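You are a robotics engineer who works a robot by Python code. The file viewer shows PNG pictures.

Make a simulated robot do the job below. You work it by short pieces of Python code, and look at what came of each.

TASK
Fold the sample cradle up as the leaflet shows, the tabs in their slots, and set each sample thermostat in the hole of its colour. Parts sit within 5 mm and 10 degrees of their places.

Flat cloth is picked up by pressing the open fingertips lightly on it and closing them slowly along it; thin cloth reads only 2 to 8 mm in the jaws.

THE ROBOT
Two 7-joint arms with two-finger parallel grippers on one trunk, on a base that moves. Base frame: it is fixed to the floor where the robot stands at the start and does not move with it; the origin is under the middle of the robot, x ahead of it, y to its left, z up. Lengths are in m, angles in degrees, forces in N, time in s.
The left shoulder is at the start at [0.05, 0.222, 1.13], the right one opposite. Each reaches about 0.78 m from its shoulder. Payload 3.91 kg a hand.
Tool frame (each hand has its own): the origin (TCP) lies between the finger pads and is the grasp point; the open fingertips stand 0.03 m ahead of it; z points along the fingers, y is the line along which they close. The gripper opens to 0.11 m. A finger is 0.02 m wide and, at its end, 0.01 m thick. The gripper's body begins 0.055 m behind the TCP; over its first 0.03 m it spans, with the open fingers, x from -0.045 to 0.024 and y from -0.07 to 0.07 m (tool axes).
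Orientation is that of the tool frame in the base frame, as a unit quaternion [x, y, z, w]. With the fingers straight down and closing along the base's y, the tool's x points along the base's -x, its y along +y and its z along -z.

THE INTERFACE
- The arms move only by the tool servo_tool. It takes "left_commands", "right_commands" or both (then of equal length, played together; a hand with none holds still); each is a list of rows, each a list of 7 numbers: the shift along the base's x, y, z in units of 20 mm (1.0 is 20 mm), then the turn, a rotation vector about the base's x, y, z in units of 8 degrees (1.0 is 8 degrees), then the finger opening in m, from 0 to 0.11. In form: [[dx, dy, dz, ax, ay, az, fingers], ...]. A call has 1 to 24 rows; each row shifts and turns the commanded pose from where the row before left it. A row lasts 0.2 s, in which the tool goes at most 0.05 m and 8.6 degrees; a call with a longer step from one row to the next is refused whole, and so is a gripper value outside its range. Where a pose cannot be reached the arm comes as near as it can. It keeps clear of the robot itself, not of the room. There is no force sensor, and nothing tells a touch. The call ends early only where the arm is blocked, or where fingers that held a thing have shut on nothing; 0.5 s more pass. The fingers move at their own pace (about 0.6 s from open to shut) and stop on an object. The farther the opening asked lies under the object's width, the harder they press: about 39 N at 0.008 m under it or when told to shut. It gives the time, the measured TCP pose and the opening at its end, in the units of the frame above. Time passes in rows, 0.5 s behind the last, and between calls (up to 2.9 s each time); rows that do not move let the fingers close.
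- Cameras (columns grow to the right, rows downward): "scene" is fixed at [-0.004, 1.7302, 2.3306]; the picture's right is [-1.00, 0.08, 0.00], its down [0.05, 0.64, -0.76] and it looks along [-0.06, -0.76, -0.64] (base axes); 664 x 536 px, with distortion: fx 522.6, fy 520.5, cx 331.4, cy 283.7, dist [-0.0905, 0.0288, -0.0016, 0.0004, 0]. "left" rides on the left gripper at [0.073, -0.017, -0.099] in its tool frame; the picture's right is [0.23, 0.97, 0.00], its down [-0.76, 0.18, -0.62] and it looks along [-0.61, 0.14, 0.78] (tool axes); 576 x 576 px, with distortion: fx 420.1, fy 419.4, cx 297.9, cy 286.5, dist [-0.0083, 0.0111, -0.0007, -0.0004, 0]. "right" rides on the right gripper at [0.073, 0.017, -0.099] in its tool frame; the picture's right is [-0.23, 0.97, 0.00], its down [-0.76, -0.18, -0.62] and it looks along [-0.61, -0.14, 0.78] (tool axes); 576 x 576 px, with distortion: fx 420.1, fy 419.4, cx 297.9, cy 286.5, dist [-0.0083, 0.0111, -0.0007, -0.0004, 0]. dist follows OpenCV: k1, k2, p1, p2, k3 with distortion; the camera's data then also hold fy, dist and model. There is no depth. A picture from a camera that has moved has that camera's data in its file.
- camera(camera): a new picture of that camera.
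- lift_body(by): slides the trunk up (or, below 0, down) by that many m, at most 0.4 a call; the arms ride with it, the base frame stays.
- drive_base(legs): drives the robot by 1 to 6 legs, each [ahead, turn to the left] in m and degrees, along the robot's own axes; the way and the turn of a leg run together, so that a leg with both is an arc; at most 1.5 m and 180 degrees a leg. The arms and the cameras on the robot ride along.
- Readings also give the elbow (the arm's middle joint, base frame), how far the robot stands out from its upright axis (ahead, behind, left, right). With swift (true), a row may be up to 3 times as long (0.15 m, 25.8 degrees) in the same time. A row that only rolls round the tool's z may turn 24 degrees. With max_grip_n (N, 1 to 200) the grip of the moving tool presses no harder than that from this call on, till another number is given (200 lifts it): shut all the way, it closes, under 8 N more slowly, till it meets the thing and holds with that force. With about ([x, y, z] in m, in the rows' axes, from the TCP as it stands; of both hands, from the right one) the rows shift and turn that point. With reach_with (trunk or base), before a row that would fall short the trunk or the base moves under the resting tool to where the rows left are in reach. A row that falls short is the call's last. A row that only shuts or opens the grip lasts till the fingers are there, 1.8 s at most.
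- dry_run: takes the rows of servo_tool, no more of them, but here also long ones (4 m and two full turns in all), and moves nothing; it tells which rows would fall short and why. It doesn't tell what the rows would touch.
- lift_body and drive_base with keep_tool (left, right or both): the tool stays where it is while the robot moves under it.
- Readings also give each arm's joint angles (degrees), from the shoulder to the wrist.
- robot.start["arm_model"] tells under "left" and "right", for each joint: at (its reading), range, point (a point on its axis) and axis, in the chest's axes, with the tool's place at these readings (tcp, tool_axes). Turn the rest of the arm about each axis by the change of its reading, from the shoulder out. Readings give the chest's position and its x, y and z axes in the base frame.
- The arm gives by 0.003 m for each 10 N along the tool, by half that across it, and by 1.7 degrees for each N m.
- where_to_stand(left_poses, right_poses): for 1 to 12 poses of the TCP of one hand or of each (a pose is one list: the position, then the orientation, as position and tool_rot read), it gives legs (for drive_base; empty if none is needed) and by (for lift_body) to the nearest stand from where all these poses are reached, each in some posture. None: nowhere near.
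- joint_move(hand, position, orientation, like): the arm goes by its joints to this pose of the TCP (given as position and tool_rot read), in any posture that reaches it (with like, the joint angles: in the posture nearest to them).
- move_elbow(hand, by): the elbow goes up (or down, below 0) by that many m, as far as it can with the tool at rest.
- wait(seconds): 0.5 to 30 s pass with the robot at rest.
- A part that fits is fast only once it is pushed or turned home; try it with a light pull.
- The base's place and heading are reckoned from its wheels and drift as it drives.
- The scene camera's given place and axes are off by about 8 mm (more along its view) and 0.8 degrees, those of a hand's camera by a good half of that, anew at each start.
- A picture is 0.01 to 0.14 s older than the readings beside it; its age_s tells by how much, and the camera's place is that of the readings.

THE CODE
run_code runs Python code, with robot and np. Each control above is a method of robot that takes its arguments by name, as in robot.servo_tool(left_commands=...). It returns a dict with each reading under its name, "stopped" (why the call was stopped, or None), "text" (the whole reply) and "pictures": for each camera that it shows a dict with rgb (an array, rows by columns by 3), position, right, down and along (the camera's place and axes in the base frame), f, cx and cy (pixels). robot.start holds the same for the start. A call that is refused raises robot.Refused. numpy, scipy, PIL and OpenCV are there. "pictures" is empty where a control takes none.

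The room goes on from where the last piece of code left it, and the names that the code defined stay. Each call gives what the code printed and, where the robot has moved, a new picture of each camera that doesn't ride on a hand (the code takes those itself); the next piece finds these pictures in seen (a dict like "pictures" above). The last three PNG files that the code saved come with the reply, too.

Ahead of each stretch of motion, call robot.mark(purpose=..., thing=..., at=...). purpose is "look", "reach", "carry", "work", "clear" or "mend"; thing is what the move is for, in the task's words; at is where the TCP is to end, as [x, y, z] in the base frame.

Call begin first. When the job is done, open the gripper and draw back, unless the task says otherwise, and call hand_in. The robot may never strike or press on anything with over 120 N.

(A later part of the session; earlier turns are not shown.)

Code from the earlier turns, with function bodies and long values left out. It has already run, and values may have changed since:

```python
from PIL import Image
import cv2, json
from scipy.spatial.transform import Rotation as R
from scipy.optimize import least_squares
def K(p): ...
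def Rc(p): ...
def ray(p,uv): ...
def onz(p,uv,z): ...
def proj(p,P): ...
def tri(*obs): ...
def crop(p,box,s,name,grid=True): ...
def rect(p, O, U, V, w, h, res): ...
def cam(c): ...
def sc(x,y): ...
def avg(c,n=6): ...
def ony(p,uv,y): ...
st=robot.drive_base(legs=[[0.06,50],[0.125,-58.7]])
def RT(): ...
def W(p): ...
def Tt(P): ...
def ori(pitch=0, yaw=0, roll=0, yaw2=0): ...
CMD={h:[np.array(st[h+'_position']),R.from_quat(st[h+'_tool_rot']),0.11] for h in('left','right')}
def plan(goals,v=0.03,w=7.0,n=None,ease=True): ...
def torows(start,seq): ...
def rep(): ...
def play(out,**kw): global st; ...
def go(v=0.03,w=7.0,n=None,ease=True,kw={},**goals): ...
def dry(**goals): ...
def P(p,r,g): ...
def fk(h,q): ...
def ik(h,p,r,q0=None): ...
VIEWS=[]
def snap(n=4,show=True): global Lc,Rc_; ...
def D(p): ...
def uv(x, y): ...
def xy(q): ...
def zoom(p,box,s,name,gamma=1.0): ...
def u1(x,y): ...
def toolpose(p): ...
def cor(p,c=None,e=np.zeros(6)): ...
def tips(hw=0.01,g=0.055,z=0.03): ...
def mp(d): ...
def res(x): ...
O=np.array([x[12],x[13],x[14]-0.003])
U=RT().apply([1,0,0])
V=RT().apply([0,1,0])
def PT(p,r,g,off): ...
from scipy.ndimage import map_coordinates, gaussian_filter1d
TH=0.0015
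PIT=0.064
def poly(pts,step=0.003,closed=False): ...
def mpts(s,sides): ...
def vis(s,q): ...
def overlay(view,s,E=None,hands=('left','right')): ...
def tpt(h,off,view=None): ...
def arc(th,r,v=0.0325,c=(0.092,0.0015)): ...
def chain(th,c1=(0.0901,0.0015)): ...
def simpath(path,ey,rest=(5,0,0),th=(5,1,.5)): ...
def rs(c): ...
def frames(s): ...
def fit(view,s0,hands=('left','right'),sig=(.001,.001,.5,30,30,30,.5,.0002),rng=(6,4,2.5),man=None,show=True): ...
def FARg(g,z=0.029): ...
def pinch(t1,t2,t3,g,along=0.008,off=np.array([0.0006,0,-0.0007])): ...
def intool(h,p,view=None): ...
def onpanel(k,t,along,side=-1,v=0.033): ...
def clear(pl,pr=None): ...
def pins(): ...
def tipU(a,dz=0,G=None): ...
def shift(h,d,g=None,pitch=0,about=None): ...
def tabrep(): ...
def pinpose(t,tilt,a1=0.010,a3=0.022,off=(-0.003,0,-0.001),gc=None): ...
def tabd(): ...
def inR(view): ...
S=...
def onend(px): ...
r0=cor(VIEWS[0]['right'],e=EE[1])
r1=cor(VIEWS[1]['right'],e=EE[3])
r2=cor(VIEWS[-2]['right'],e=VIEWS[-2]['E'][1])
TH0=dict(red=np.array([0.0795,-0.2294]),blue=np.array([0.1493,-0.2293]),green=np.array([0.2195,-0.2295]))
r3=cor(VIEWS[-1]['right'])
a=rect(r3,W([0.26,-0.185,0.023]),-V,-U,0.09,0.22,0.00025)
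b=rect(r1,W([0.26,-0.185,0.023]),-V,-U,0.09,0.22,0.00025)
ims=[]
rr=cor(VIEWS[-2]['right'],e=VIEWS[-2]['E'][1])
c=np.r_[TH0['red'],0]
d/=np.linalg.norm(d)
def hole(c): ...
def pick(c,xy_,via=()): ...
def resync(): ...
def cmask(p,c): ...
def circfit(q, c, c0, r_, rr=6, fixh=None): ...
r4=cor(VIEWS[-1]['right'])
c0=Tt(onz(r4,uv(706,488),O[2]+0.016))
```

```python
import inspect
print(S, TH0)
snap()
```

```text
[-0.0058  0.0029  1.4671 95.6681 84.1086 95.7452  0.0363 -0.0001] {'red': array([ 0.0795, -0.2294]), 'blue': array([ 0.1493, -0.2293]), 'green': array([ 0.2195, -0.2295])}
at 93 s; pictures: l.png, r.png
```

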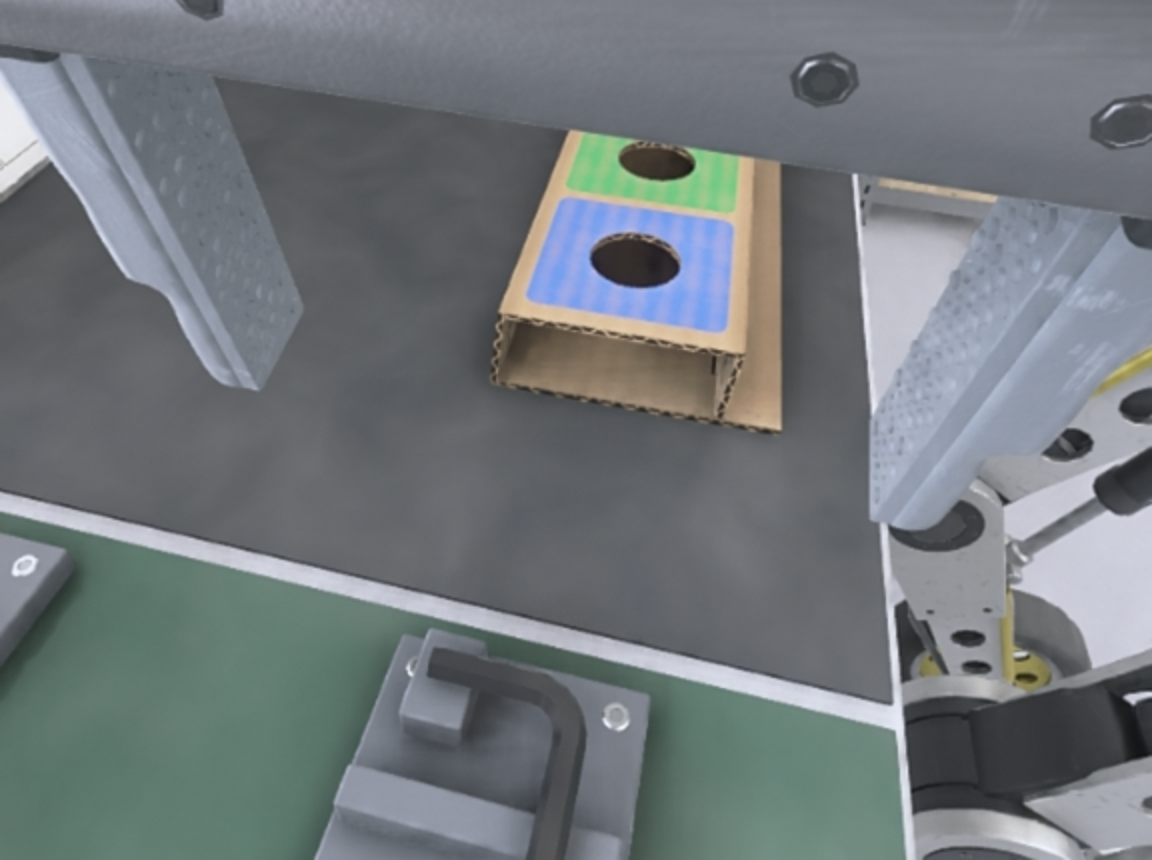

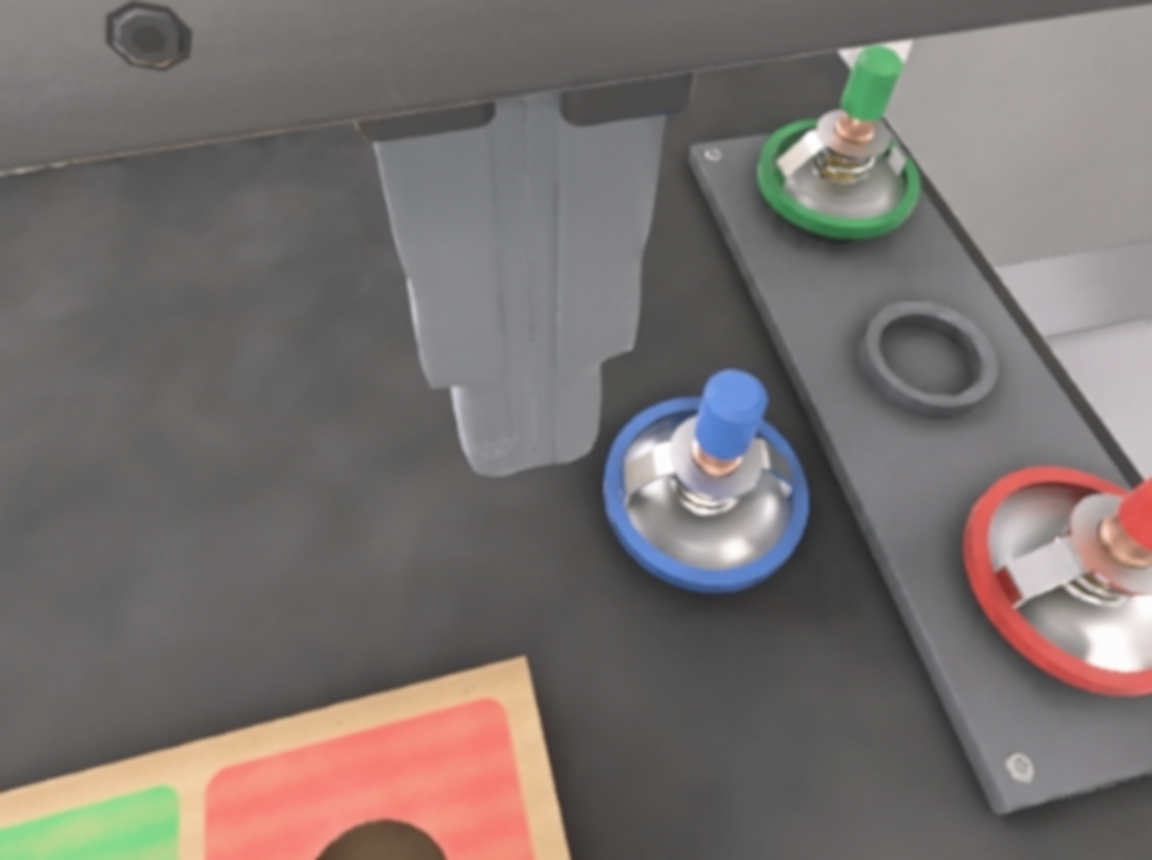

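```python
B0=np.array([0.1245,-0.149])
robot.mark(purpose='mend',thing='blue sample thermostat',at=W([*B0,0.062]).tolist())
go(right=[P([B0[0],B0[1]+0.004,0.112],ori(0,-6),0.04),P([B0[0]+0.0005,B0[1],0.098],ori(0,-7),0.04)],v=0.02,kw=dict(max_grip_n=200))
s=snap();q=cor(s['right'])
print(Tt(q['T'][0]))
print(circfit(q,'blue',[*B0,0.016],0.0268,fixh=True))
print(circfit(q,'blue',[*B0,0.016],0.0268))
```

```text
left T [0.0473 0.1902 0.1147] err mm [ 2.3  0.2 -0.3] rot [ 0.21 -0.19 -0.1 ] grip 0.1078 [112.3, 68.6, -122.1, 115.2, 101.6, -68.5, -49.6]
right T [ 0.1244 -0.1504  0.0951] err mm [-0.6 -1.4 -2.9] rot [ 0.23  0.   -0.02] grip 0.0402 [101.3, 20.7, -113.5, 91.0, -79.1, 70.5, -105.9]
t 94.0 stopped None chest [0.1653, 0.0683, 1.1305]
[ 0.1249 -0.1496  0.0955]
(array([ 0.1245, -0.1505,  0.016 ]), 66, 0.48)
(array([ 0.1248, -0.1506,  0.0149]), 66, 0.01)
at 94 s; pictures: scene, l.png, r.png
```

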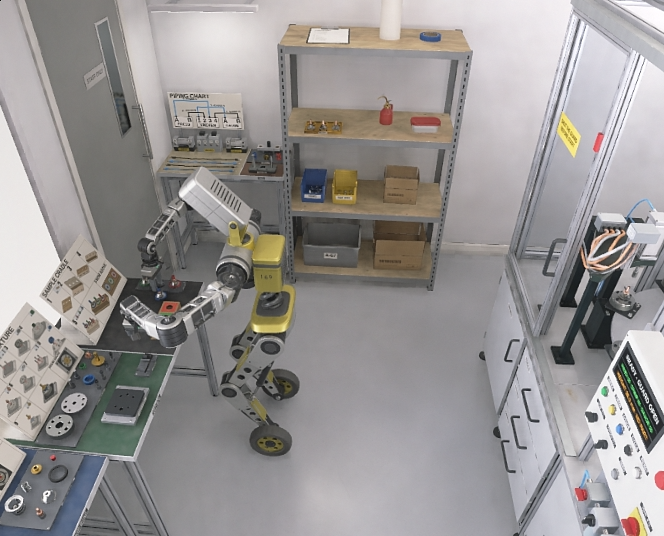

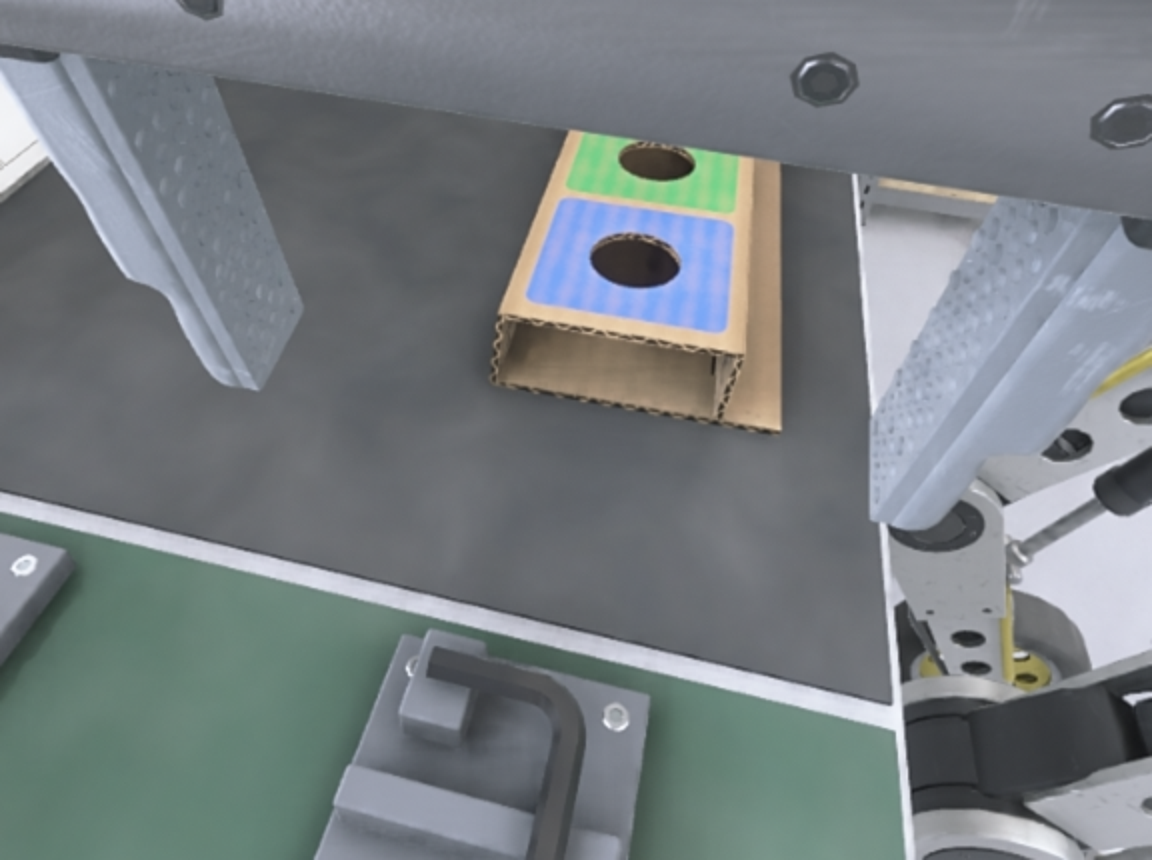

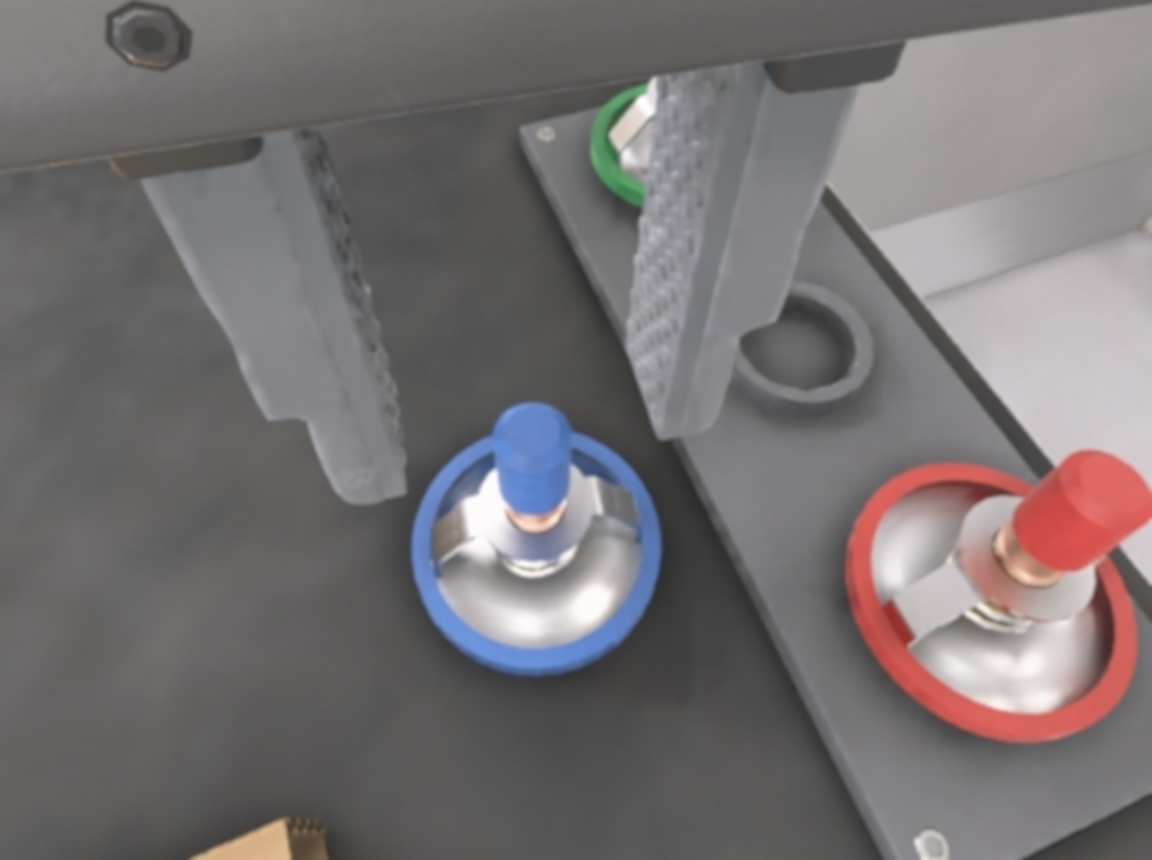

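```python
q1=cor(VIEWS[-2]['right']);q2=cor(VIEWS[-1]['right'])
X,e=tri((q1,uv(736,394)),(q2,uv(532,430)));print(Tt(X),e)
for h in (0.060,0.061,0.062): print(h,Tt(onz(q2,uv(532,430),W([0,0,h])[2])),Tt(onz(q1,uv(736,394),W([0,0,h])[2])))
X,e=tri((q1,uv(717,458)),(q2,uv(537,512)));print('plate',Tt(X),e)
zoom(VIEWS[-1]['right'],(380,360,720,700),3,'z.png')
tp,Rt=q2['T']
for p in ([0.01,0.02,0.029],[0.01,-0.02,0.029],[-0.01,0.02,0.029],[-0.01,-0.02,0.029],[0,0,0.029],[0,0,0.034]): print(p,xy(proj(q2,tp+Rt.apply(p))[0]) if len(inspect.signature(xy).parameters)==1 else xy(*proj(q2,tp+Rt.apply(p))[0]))
```

```text
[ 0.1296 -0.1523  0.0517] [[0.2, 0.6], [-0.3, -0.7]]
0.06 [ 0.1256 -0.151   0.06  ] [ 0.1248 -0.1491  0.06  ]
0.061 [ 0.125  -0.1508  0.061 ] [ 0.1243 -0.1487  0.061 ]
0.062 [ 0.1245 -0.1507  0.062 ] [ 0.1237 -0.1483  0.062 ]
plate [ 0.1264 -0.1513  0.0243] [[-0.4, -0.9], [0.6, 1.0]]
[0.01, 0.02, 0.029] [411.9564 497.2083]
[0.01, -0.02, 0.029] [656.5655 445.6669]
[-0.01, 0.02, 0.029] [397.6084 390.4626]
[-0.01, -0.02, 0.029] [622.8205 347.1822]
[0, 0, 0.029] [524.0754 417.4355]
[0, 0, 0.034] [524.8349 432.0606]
at 94 s; pictures: z.png
```

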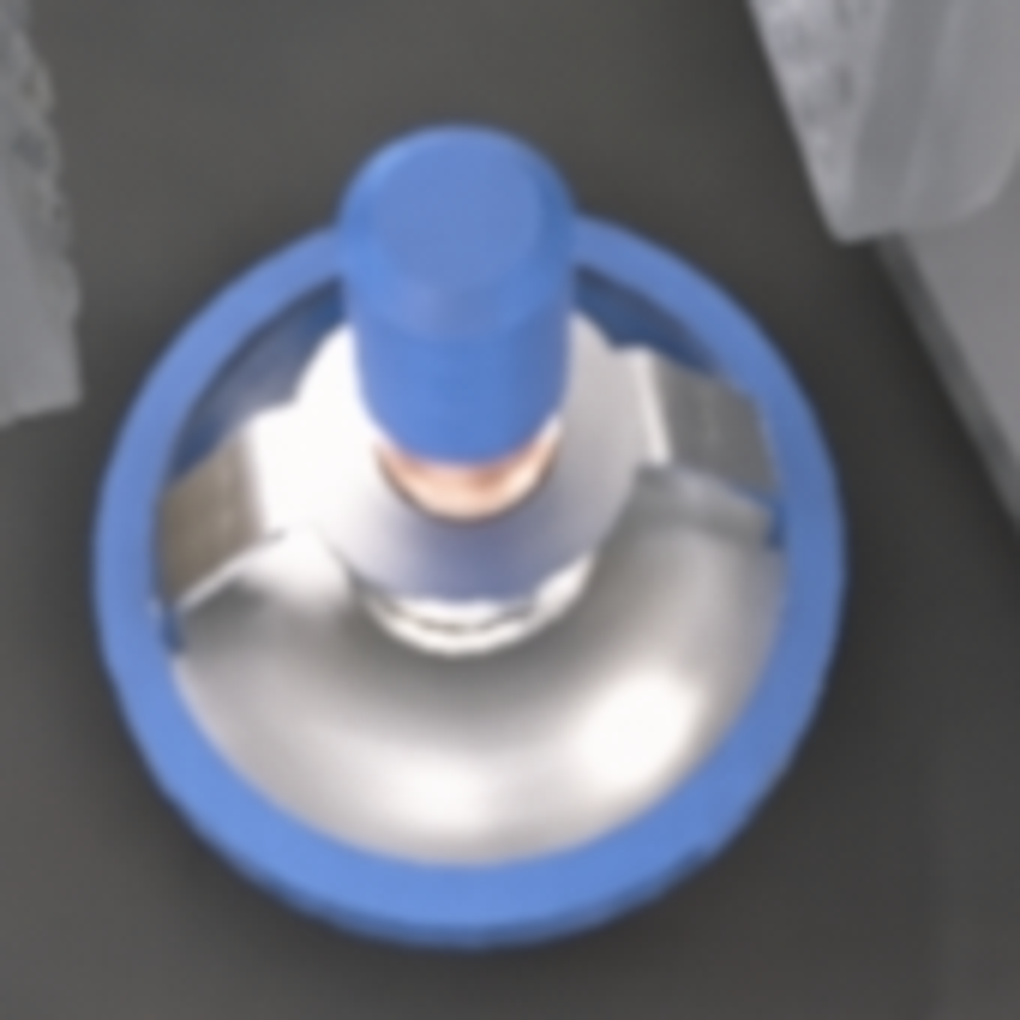

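```python
B0=np.array([0.1253,-0.1498]);rb=ori(0,-7)
o=plan(dict(right=[P([*B0,0.0635],rb,0.032)]),v=0.014);o['right']+=[P([*B0,0.0635],rb,0.0)]
play(o,max_grip_n=200)
sA=snap(show=False)
if 0.008<st['right_grip_width']<0.018:
    robot.mark(purpose='carry',thing='blue sample thermostat',at=W([*hole('blue')[:2],0.085]).tolist())
    go(right=[P([*B0,0.078],rb,0)],v=0.008)
    sB=snap(show=False)
    sC=snap()
    for s_ in(sA,sB,sC):
        q=cor(s_['right']);T=Tt(q['T'][0]);c_=circfit(q,'blue',T-[0,0,0.047],0.0268);print(T,c_,q['T'][1].inv().apply(W(c_[0])-q['T'][0]))
```

```text
left T [0.0473 0.1902 0.1147] err mm [ 2.3  0.2 -0.3] rot [ 0.28 -0.12 -0.27] grip 0.1078 [112.3, 68.6, -122.1, 115.2, 101.6, -68.5, -49.6]
right T [ 0.1248 -0.1498  0.0642] err mm [-0.5  0.   0.7] rot [ 0.23  0.   -0.02] grip 0.0124 [97.7, 19.9, -115.1, 89.8, -81.9, 67.6, -105.5]
t 95.6 stopped None chest [0.1652, 0.0684, 1.1305]
left T [0.0474 0.1901 0.1147] err mm [ 2.4  0.1 -0.3] rot [ 0.28 -0.12 -0.27] grip 0.1078 [112.3, 68.6, -122.1, 115.2, 101.7, -68.5, -49.6]
right T [ 0.1262 -0.1502  0.0768] err mm [ 0.9 -0.4 -1.2] rot [ 0.23  0.   -0.02] grip 0.0124 [99.0, 20.4, -114.3, 90.4, -81.0, 68.9, -105.7]
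t 96.4 stopped None chest [0.1654, 0.0683, 1.1305]
[ 0.1239 -0.1489  0.0628] (array([ 0.1239, -0.1484,  0.0149]), 48, 0.22) [-0.0001  0.0003  0.0479]
[ 0.1243 -0.1504  0.0759] (array([ 0.1243, -0.1499,  0.028 ]), 48, 0.22) [-0.0001  0.0003  0.0479]
[ 0.1243 -0.1504  0.0759] (array([ 0.1243, -0.1499,  0.0281]), 48, 0.04) [-0.0001  0.0003  0.0479]
at 96 s; pictures: scene, l.png, r.png
```

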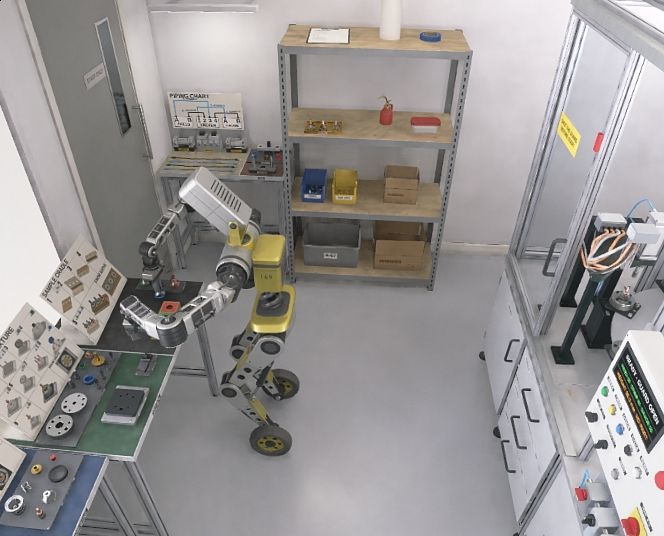

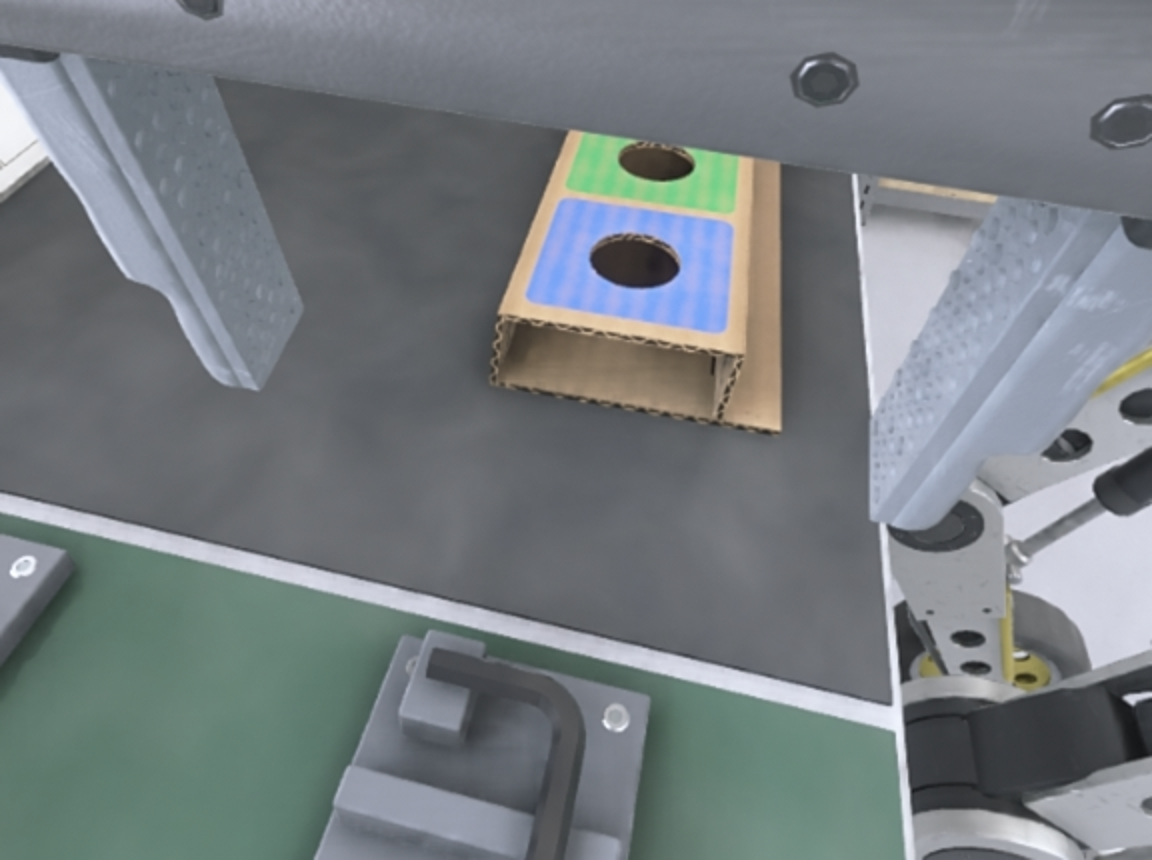

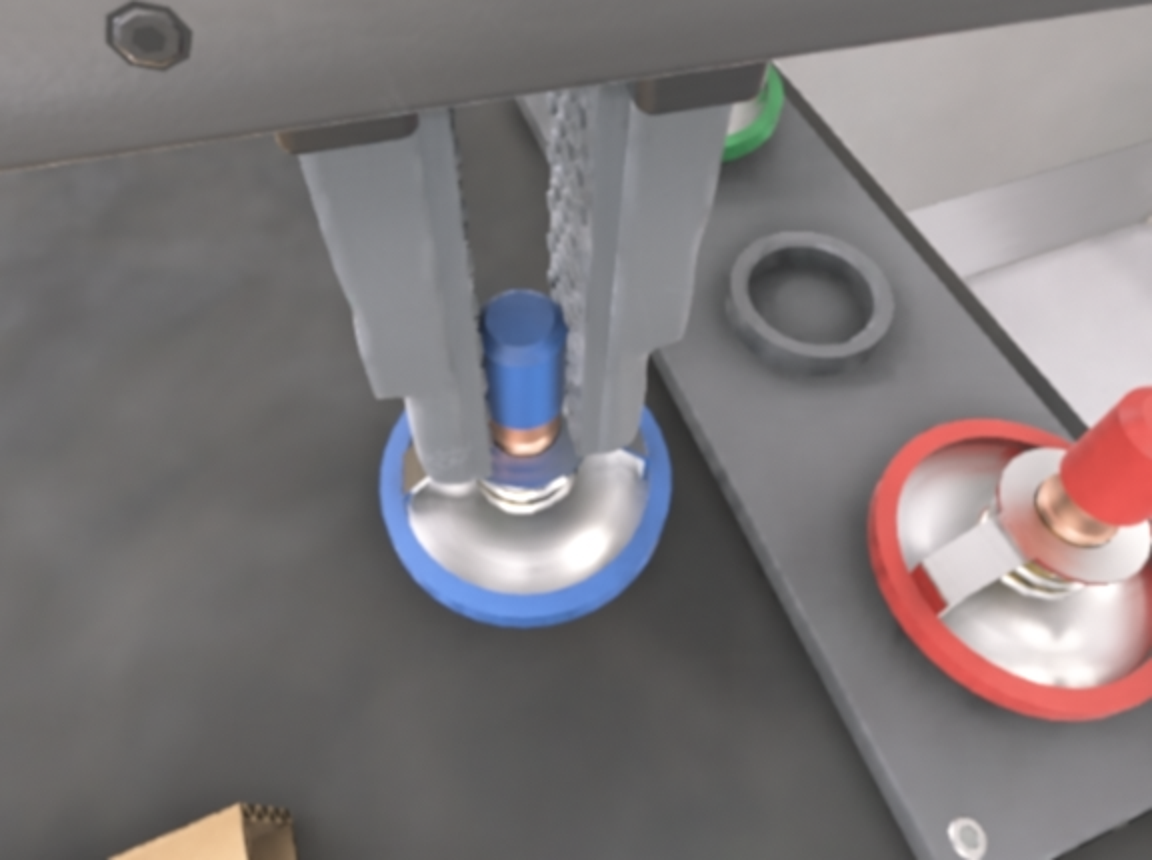

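```python
H=hole('blue');print(H);r_=ori(0,S[2])
wp=[P([0.123,-0.140,0.098],ori(0,-6.5),0),P([0.110,-0.105,0.114],ori(0,-5),0),P([H[0]+0.007,H[1]-0.02,0.114],r_,0),P([H[0]+0.0005,H[1],0.106],r_,0)]
print('clear',clear(CMD['left'],wp[-1]),clear(CMD['left'],P([H[0],H[1],0.085],r_,0.04)))
go(right=wp,v=0.02)
s=snap();q=cor(s['right']);T=Tt(q['T'][0]);print(T)
```

```text
[0.0455 0.0683 0.033 ]
clear 0.018 0.02
left T [0.0474 0.19   0.1147] err mm [ 2.4 -0.  -0.3] rot [ 0.28 -0.12 -0.27] grip 0.1078 [112.2, 68.6, -122.1, 115.1, 101.6, -68.5, -49.6]
right T [0.0464 0.0675 0.1048] err mm [ 0.4 -0.8 -1.2] rot [ 0.01 -0.11 -0.18] grip 0.0124 [98.0, -15.6, -106.7, 70.8, -76.3, 75.0, -97.1]
t 99.7 stopped None chest [0.1652, 0.0682, 1.1302]
[0.0453 0.0682 0.1044]
at 100 s; pictures: scene, l.png, r.png
```

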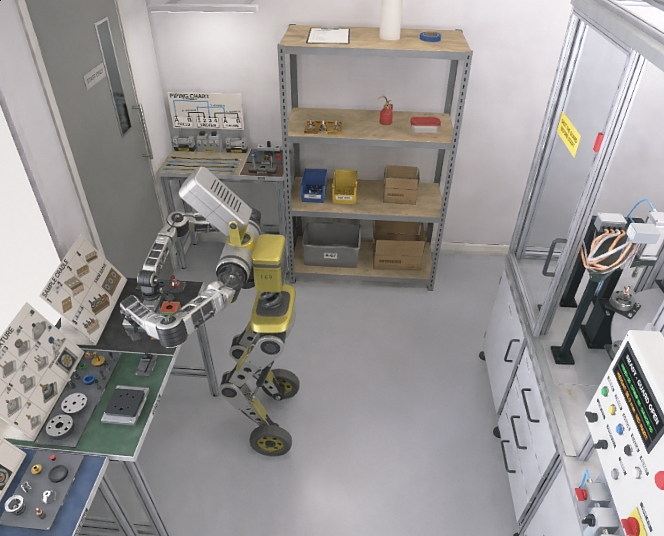

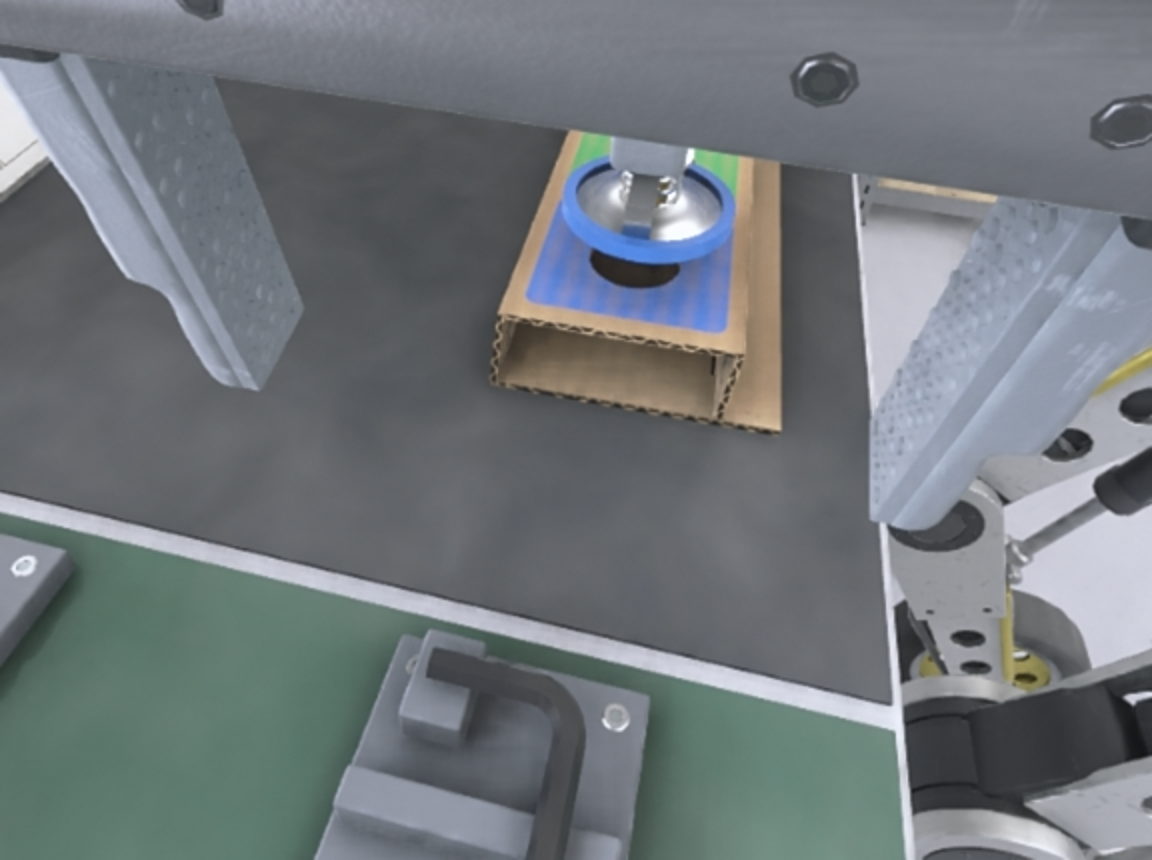

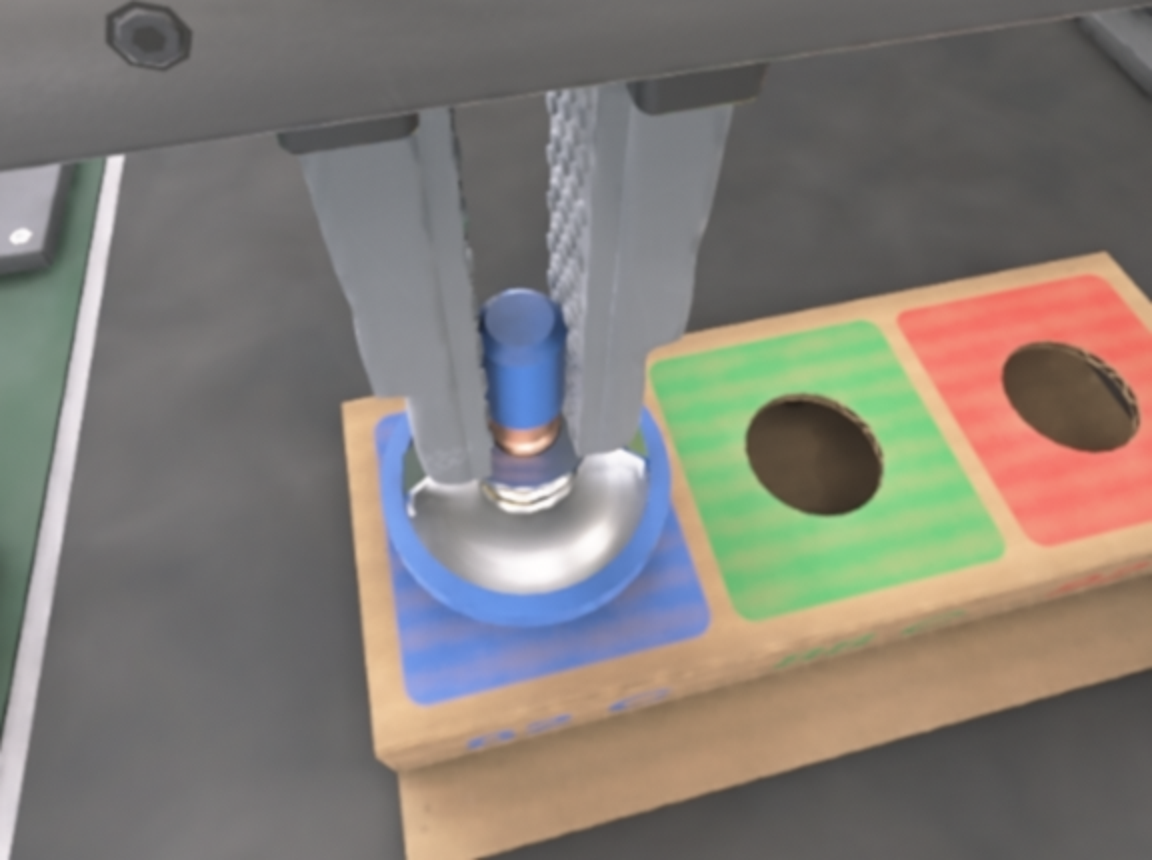

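```python
def ovl(view,items,scale=3,boxes={}):
    for h in view:
        q=cor(view[h]);im=Image.fromarray(view[h]['rgb'][:430][::-1,::-1]).resize((576*scale,430*scale),Image.BICUBIC);a=np.array(im).copy()
        for c0,r0,col in items:
            t=np.linspace(0,2*np.pi,48,endpoint=False);pp=proj(q,W(np.array(c0)+r0*np.c_[np.cos(t),np.sin(t),0*t]))
            for x,y in pp:
                X=(575-x+.5)*scale-.5;Y=(429-y+.5)*scale-.5
                if 0<=X<a.shape[1] and 0<=Y<a.shape[0]: cv2.circle(a,(int(round(X)),int(round(Y))),1,col,-1)
        im=Image.fromarray(a)
        if h in boxes: im=im.crop([int(b*scale/2) for b in boxes[h]])
        im.save('o'+h[0]+'.png')
ring=Tt(q['T'][0]+q['T'][1].apply([-0.0001,0.0003,0.0479]));print(ring)
ovl(s,[(hole(c),0.015,(255,255,0)) for c in('blue','green','red')]+[(ring,0.0268,(255,0,255))],scale=4,boxes=dict(left=(450,100,830,450),right=(320,230,1152,800)))
```

```text
[0.0456 0.0686 0.0565]
at 100 s; pictures: ol.png, or.png
```

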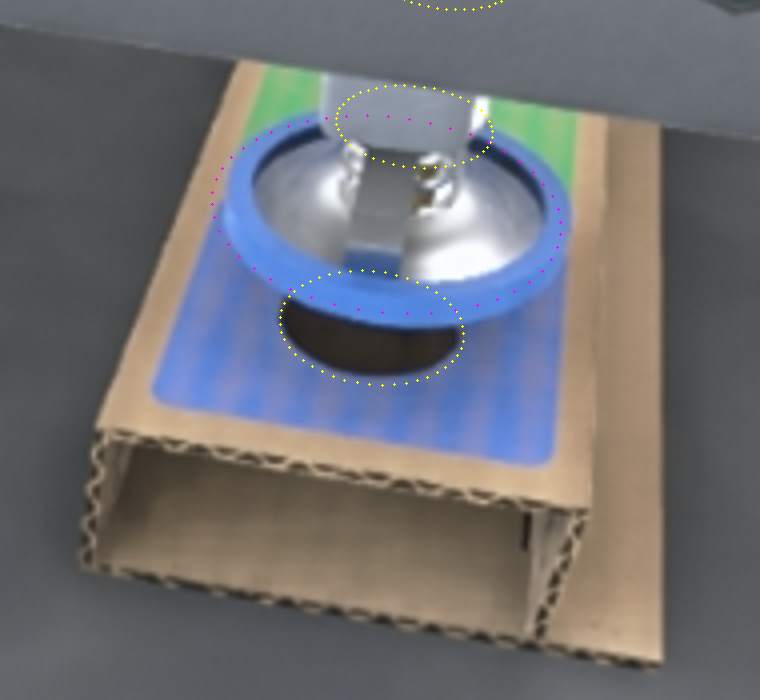

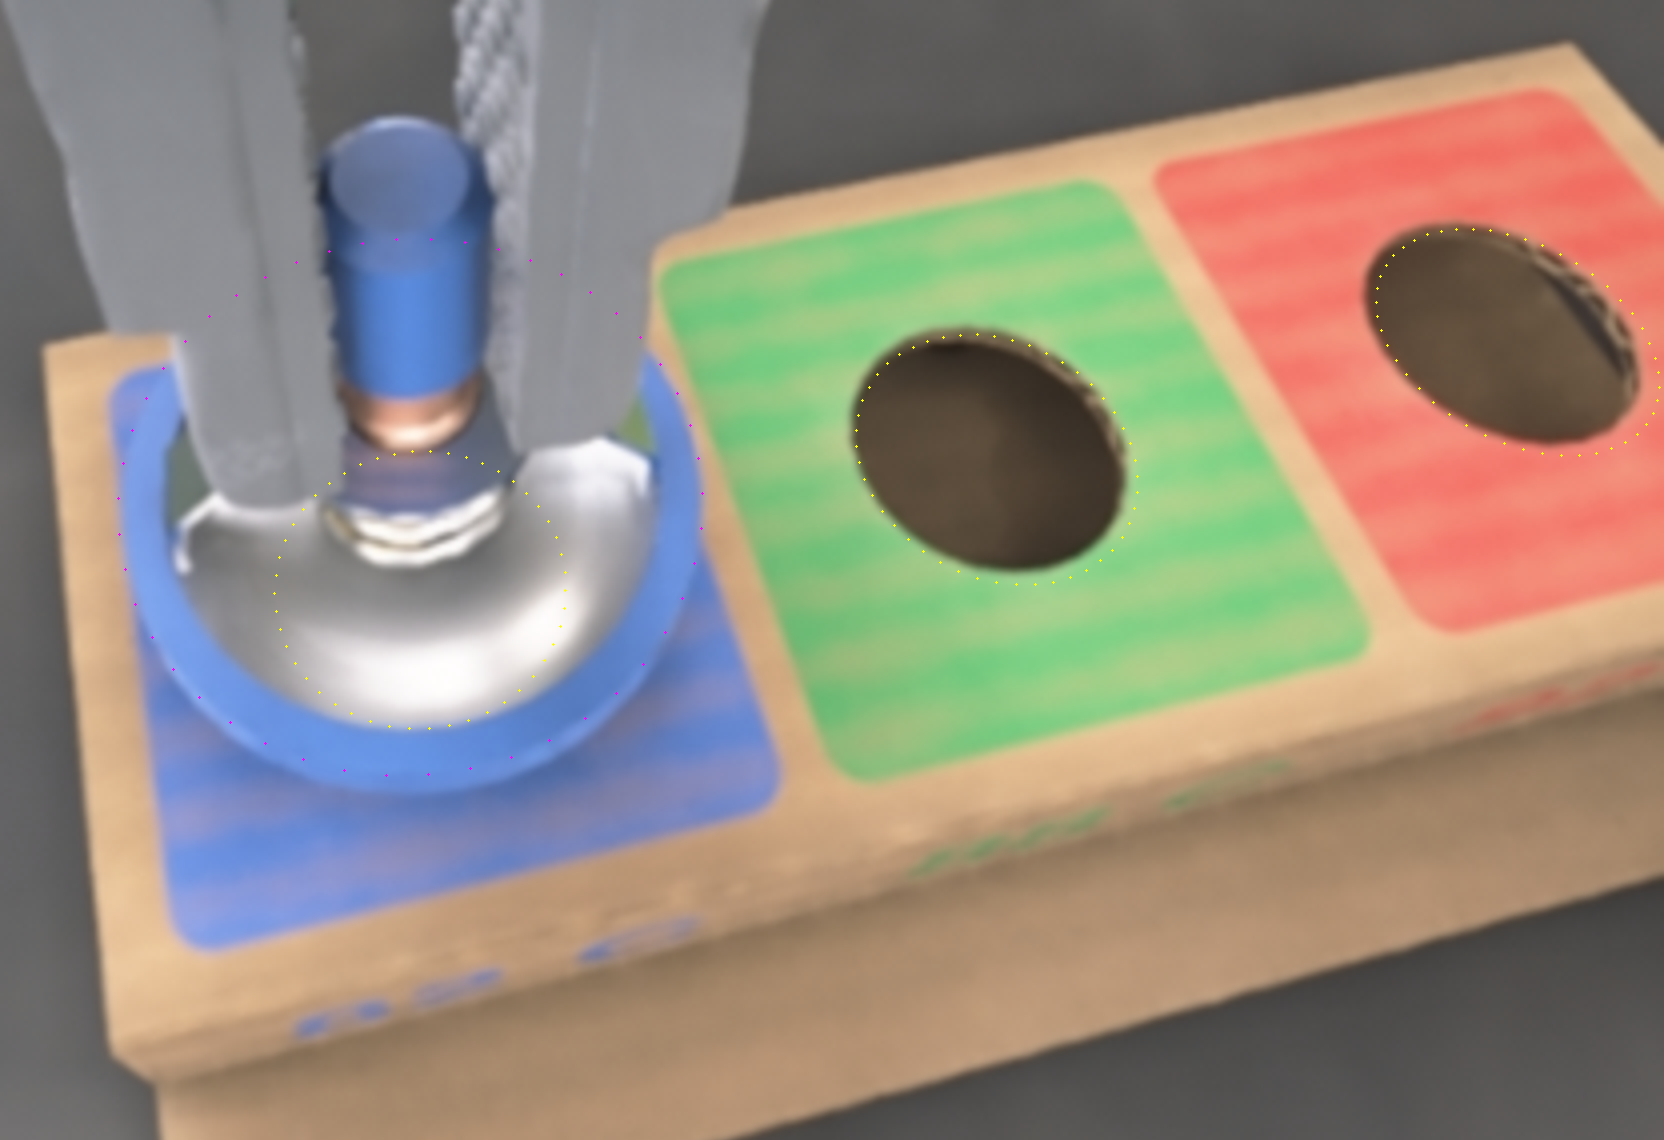

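```python
go(right=[P([H[0]+0.0018,H[1]+0.0003,0.100],r_,0),P([H[0]+0.0018,H[1]+0.0003,0.0865],r_,0)],v=0.007)
s=snap();q=cor(s['right']);T=Tt(q['T'][0]);print(T)
ring=Tt(q['T'][0]+q['T'][1].apply([-0.0001,0.0003,0.0479]));print(ring)
ovl(s,[(hole(c),0.0145,(255,255,0)) for c in('blue','green','red')]+[(ring,0.0268,(255,0,255))],scale=4,boxes=dict(left=(450,100,830,450),right=(320,200,1152,800)))
```

```text
left T [0.0473 0.1902 0.1148] err mm [ 2.3  0.2 -0.2] rot [ 0.28 -0.12 -0.27] grip 0.1078 [112.3, 68.6, -122.0, 115.2, 101.7, -68.6, -49.6]
right T [0.0472 0.0678 0.0855] err mm [-0.2 -0.8 -1. ] rot [ 0.01 -0.11 -0.18] grip 0.0124 [96.8, -16.3, -109.3, 69.8, -76.2, 72.6, -97.6]
t 100.9 stopped None chest [0.1658, 0.0673, 1.1309]
[0.0459 0.0682 0.0843]
[0.0461 0.0686 0.0364]
at 101 s; pictures: scene, r.png, ol.png, or.png
```

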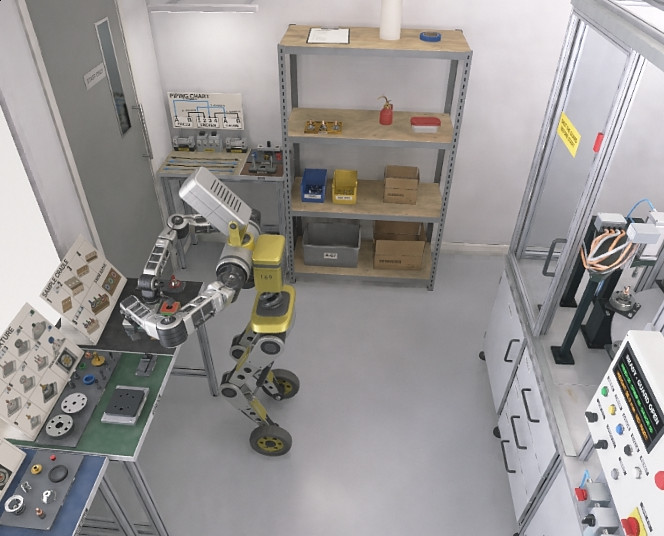

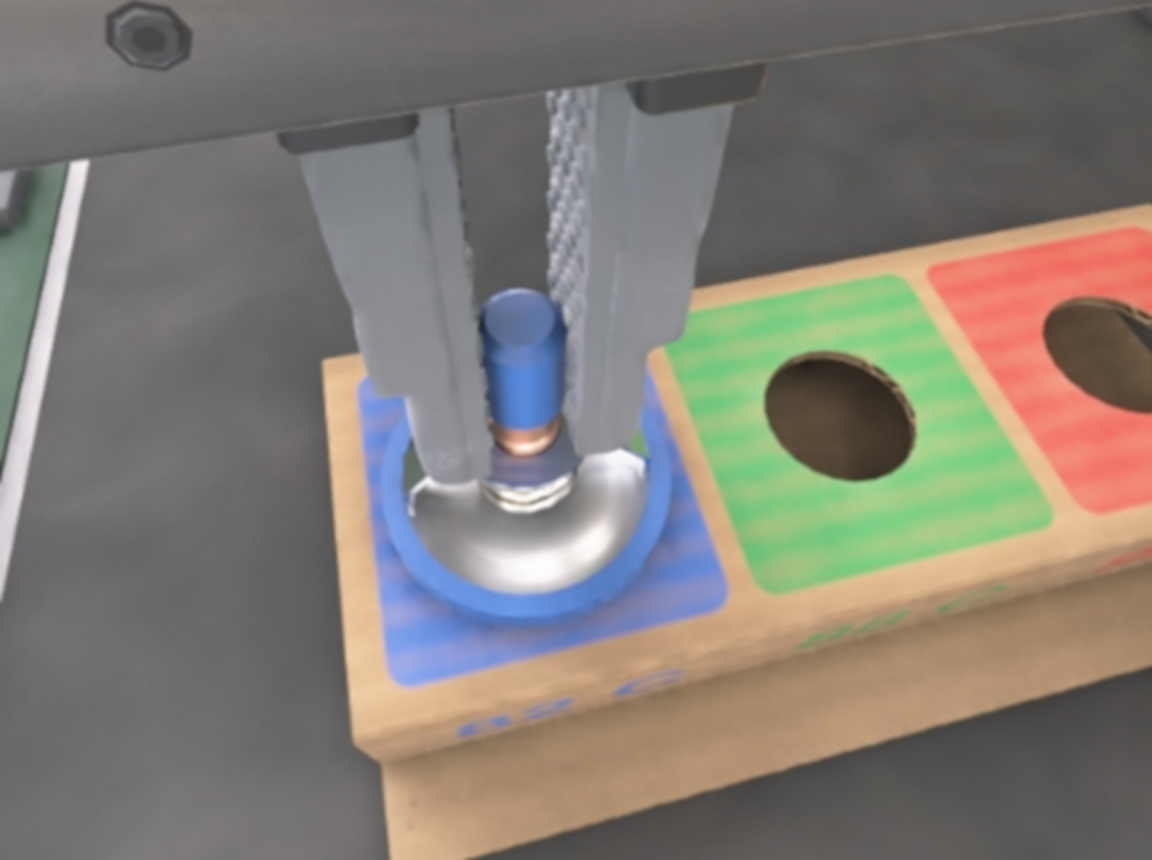

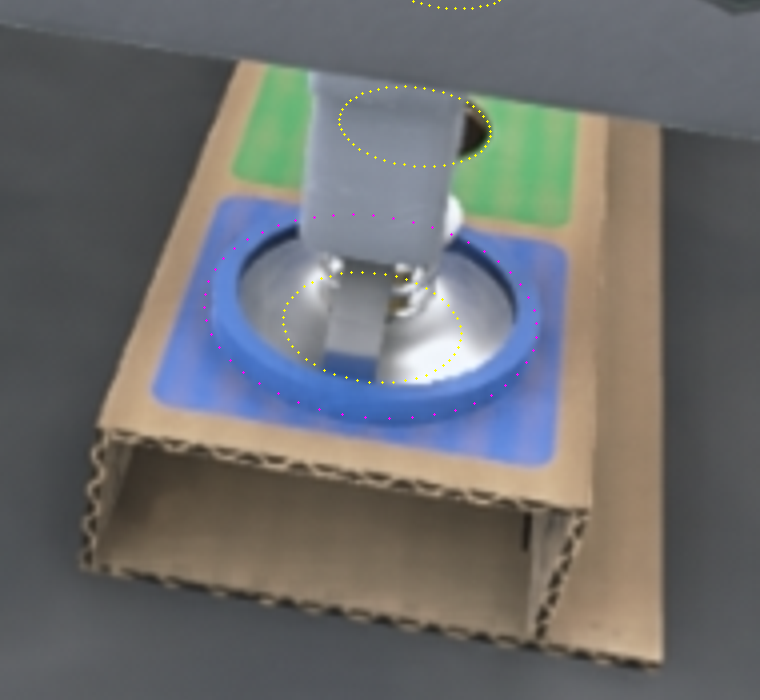

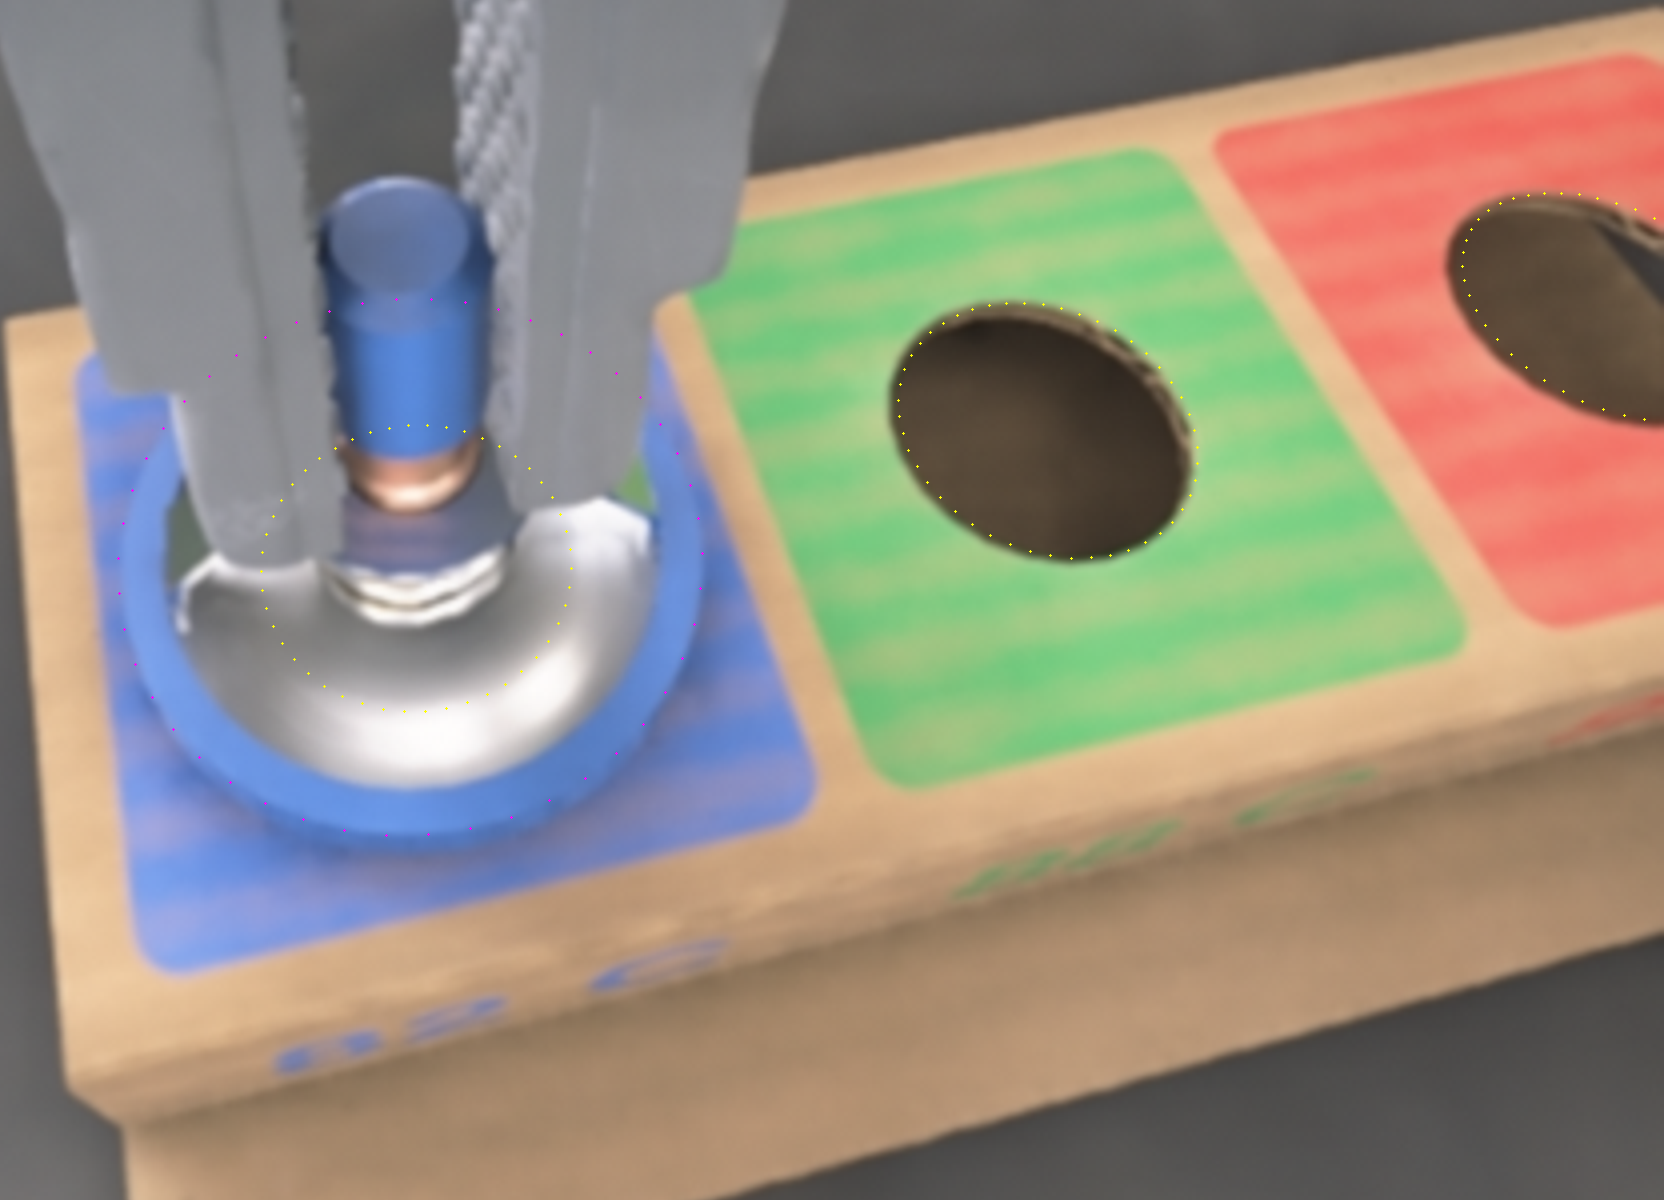

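```python
def release_and_next(c,H,nxt,xy_):
    p=Tt(CMD['right'][0])
    robot.mark(purpose='clear',thing=c+' sample thermostat',at=W([p[0],p[1],0.125]).tolist())
    o=dict(right=[P(p-[0,0,0.0005],r_,0.03),P(p-[0,0,0.0005],r_,0.034)])
    keep=CMD['right'];CMD['right']=o['right'][-1]
    o['right']+=plan(dict(right=[P([p[0],p[1],0.112],r_,0.036),P([p[0]+0.008,p[1]-0.003,0.128],r_,0.04)]),v=0.02)['right'];CMD['right']=keep
    play(o)
    robot.mark(purpose='reach',thing=nxt+' sample thermostat',at=W([*xy_,0.072]).tolist())
    go(right=[P([xy_[0]-0.012,xy_[1]+0.02,0.124],ori(0),0.04),P([*xy_,0.108],ori(0),0.04)],v=0.035)
G0=np.array([0.2205,-0.2293])
release_and_next('blue',H,'green',G0)
s=snap();q=cor(s['right']);T=Tt(q['T'][0]);print(T)
print(circfit(q,'green',[*G0,0.024],0.0268,fixh=True));print(circfit(q,'green',[*G0,0.024],0.0268))
```

```text
left T [0.0473 0.1902 0.1147] err mm [ 2.3  0.2 -0.3] rot [ 0.28 -0.12 -0.27] grip 0.1078 [112.3, 68.6, -122.0, 115.2, 101.7, -68.6, -49.6]
right T [0.0548 0.0643 0.1276] err mm [-0.5 -1.2 -0.4] rot [0.1  0.12 0.05] grip 0.0386 [100.7, -14.7, -105.4, 69.9, -73.5, 76.9, -99.4]
t 102.8 stopped None chest [0.1658, 0.0673, 1.1309]
left T [0.0474 0.1901 0.1148] err mm [ 2.4  0.1 -0.2] rot [ 0.28 -0.12 -0.27] grip 0.1078 [112.3, 68.6, -122.1, 115.2, 101.6, -68.5, -49.6]
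right T [ 0.2206 -0.2327  0.1087] err mm [ 0.1 -3.4  0.7] rot [-0.01  0.11  0.02] grip 0.0386 [97.0, 23.4, -109.7, 67.6, -77.2, 77.1, -137.7]
t 105.4 stopped None chest [0.1658, 0.0673, 1.1314]
[ 0.2194 -0.2316  0.1082]
(array([ 0.2211, -0.2296,  0.024 ]), 65, 0.24)
(array([ 0.2212, -0.2296,  0.0236]), 65, 0.03)
at 105 s; pictures: scene, l.png, r.png
```

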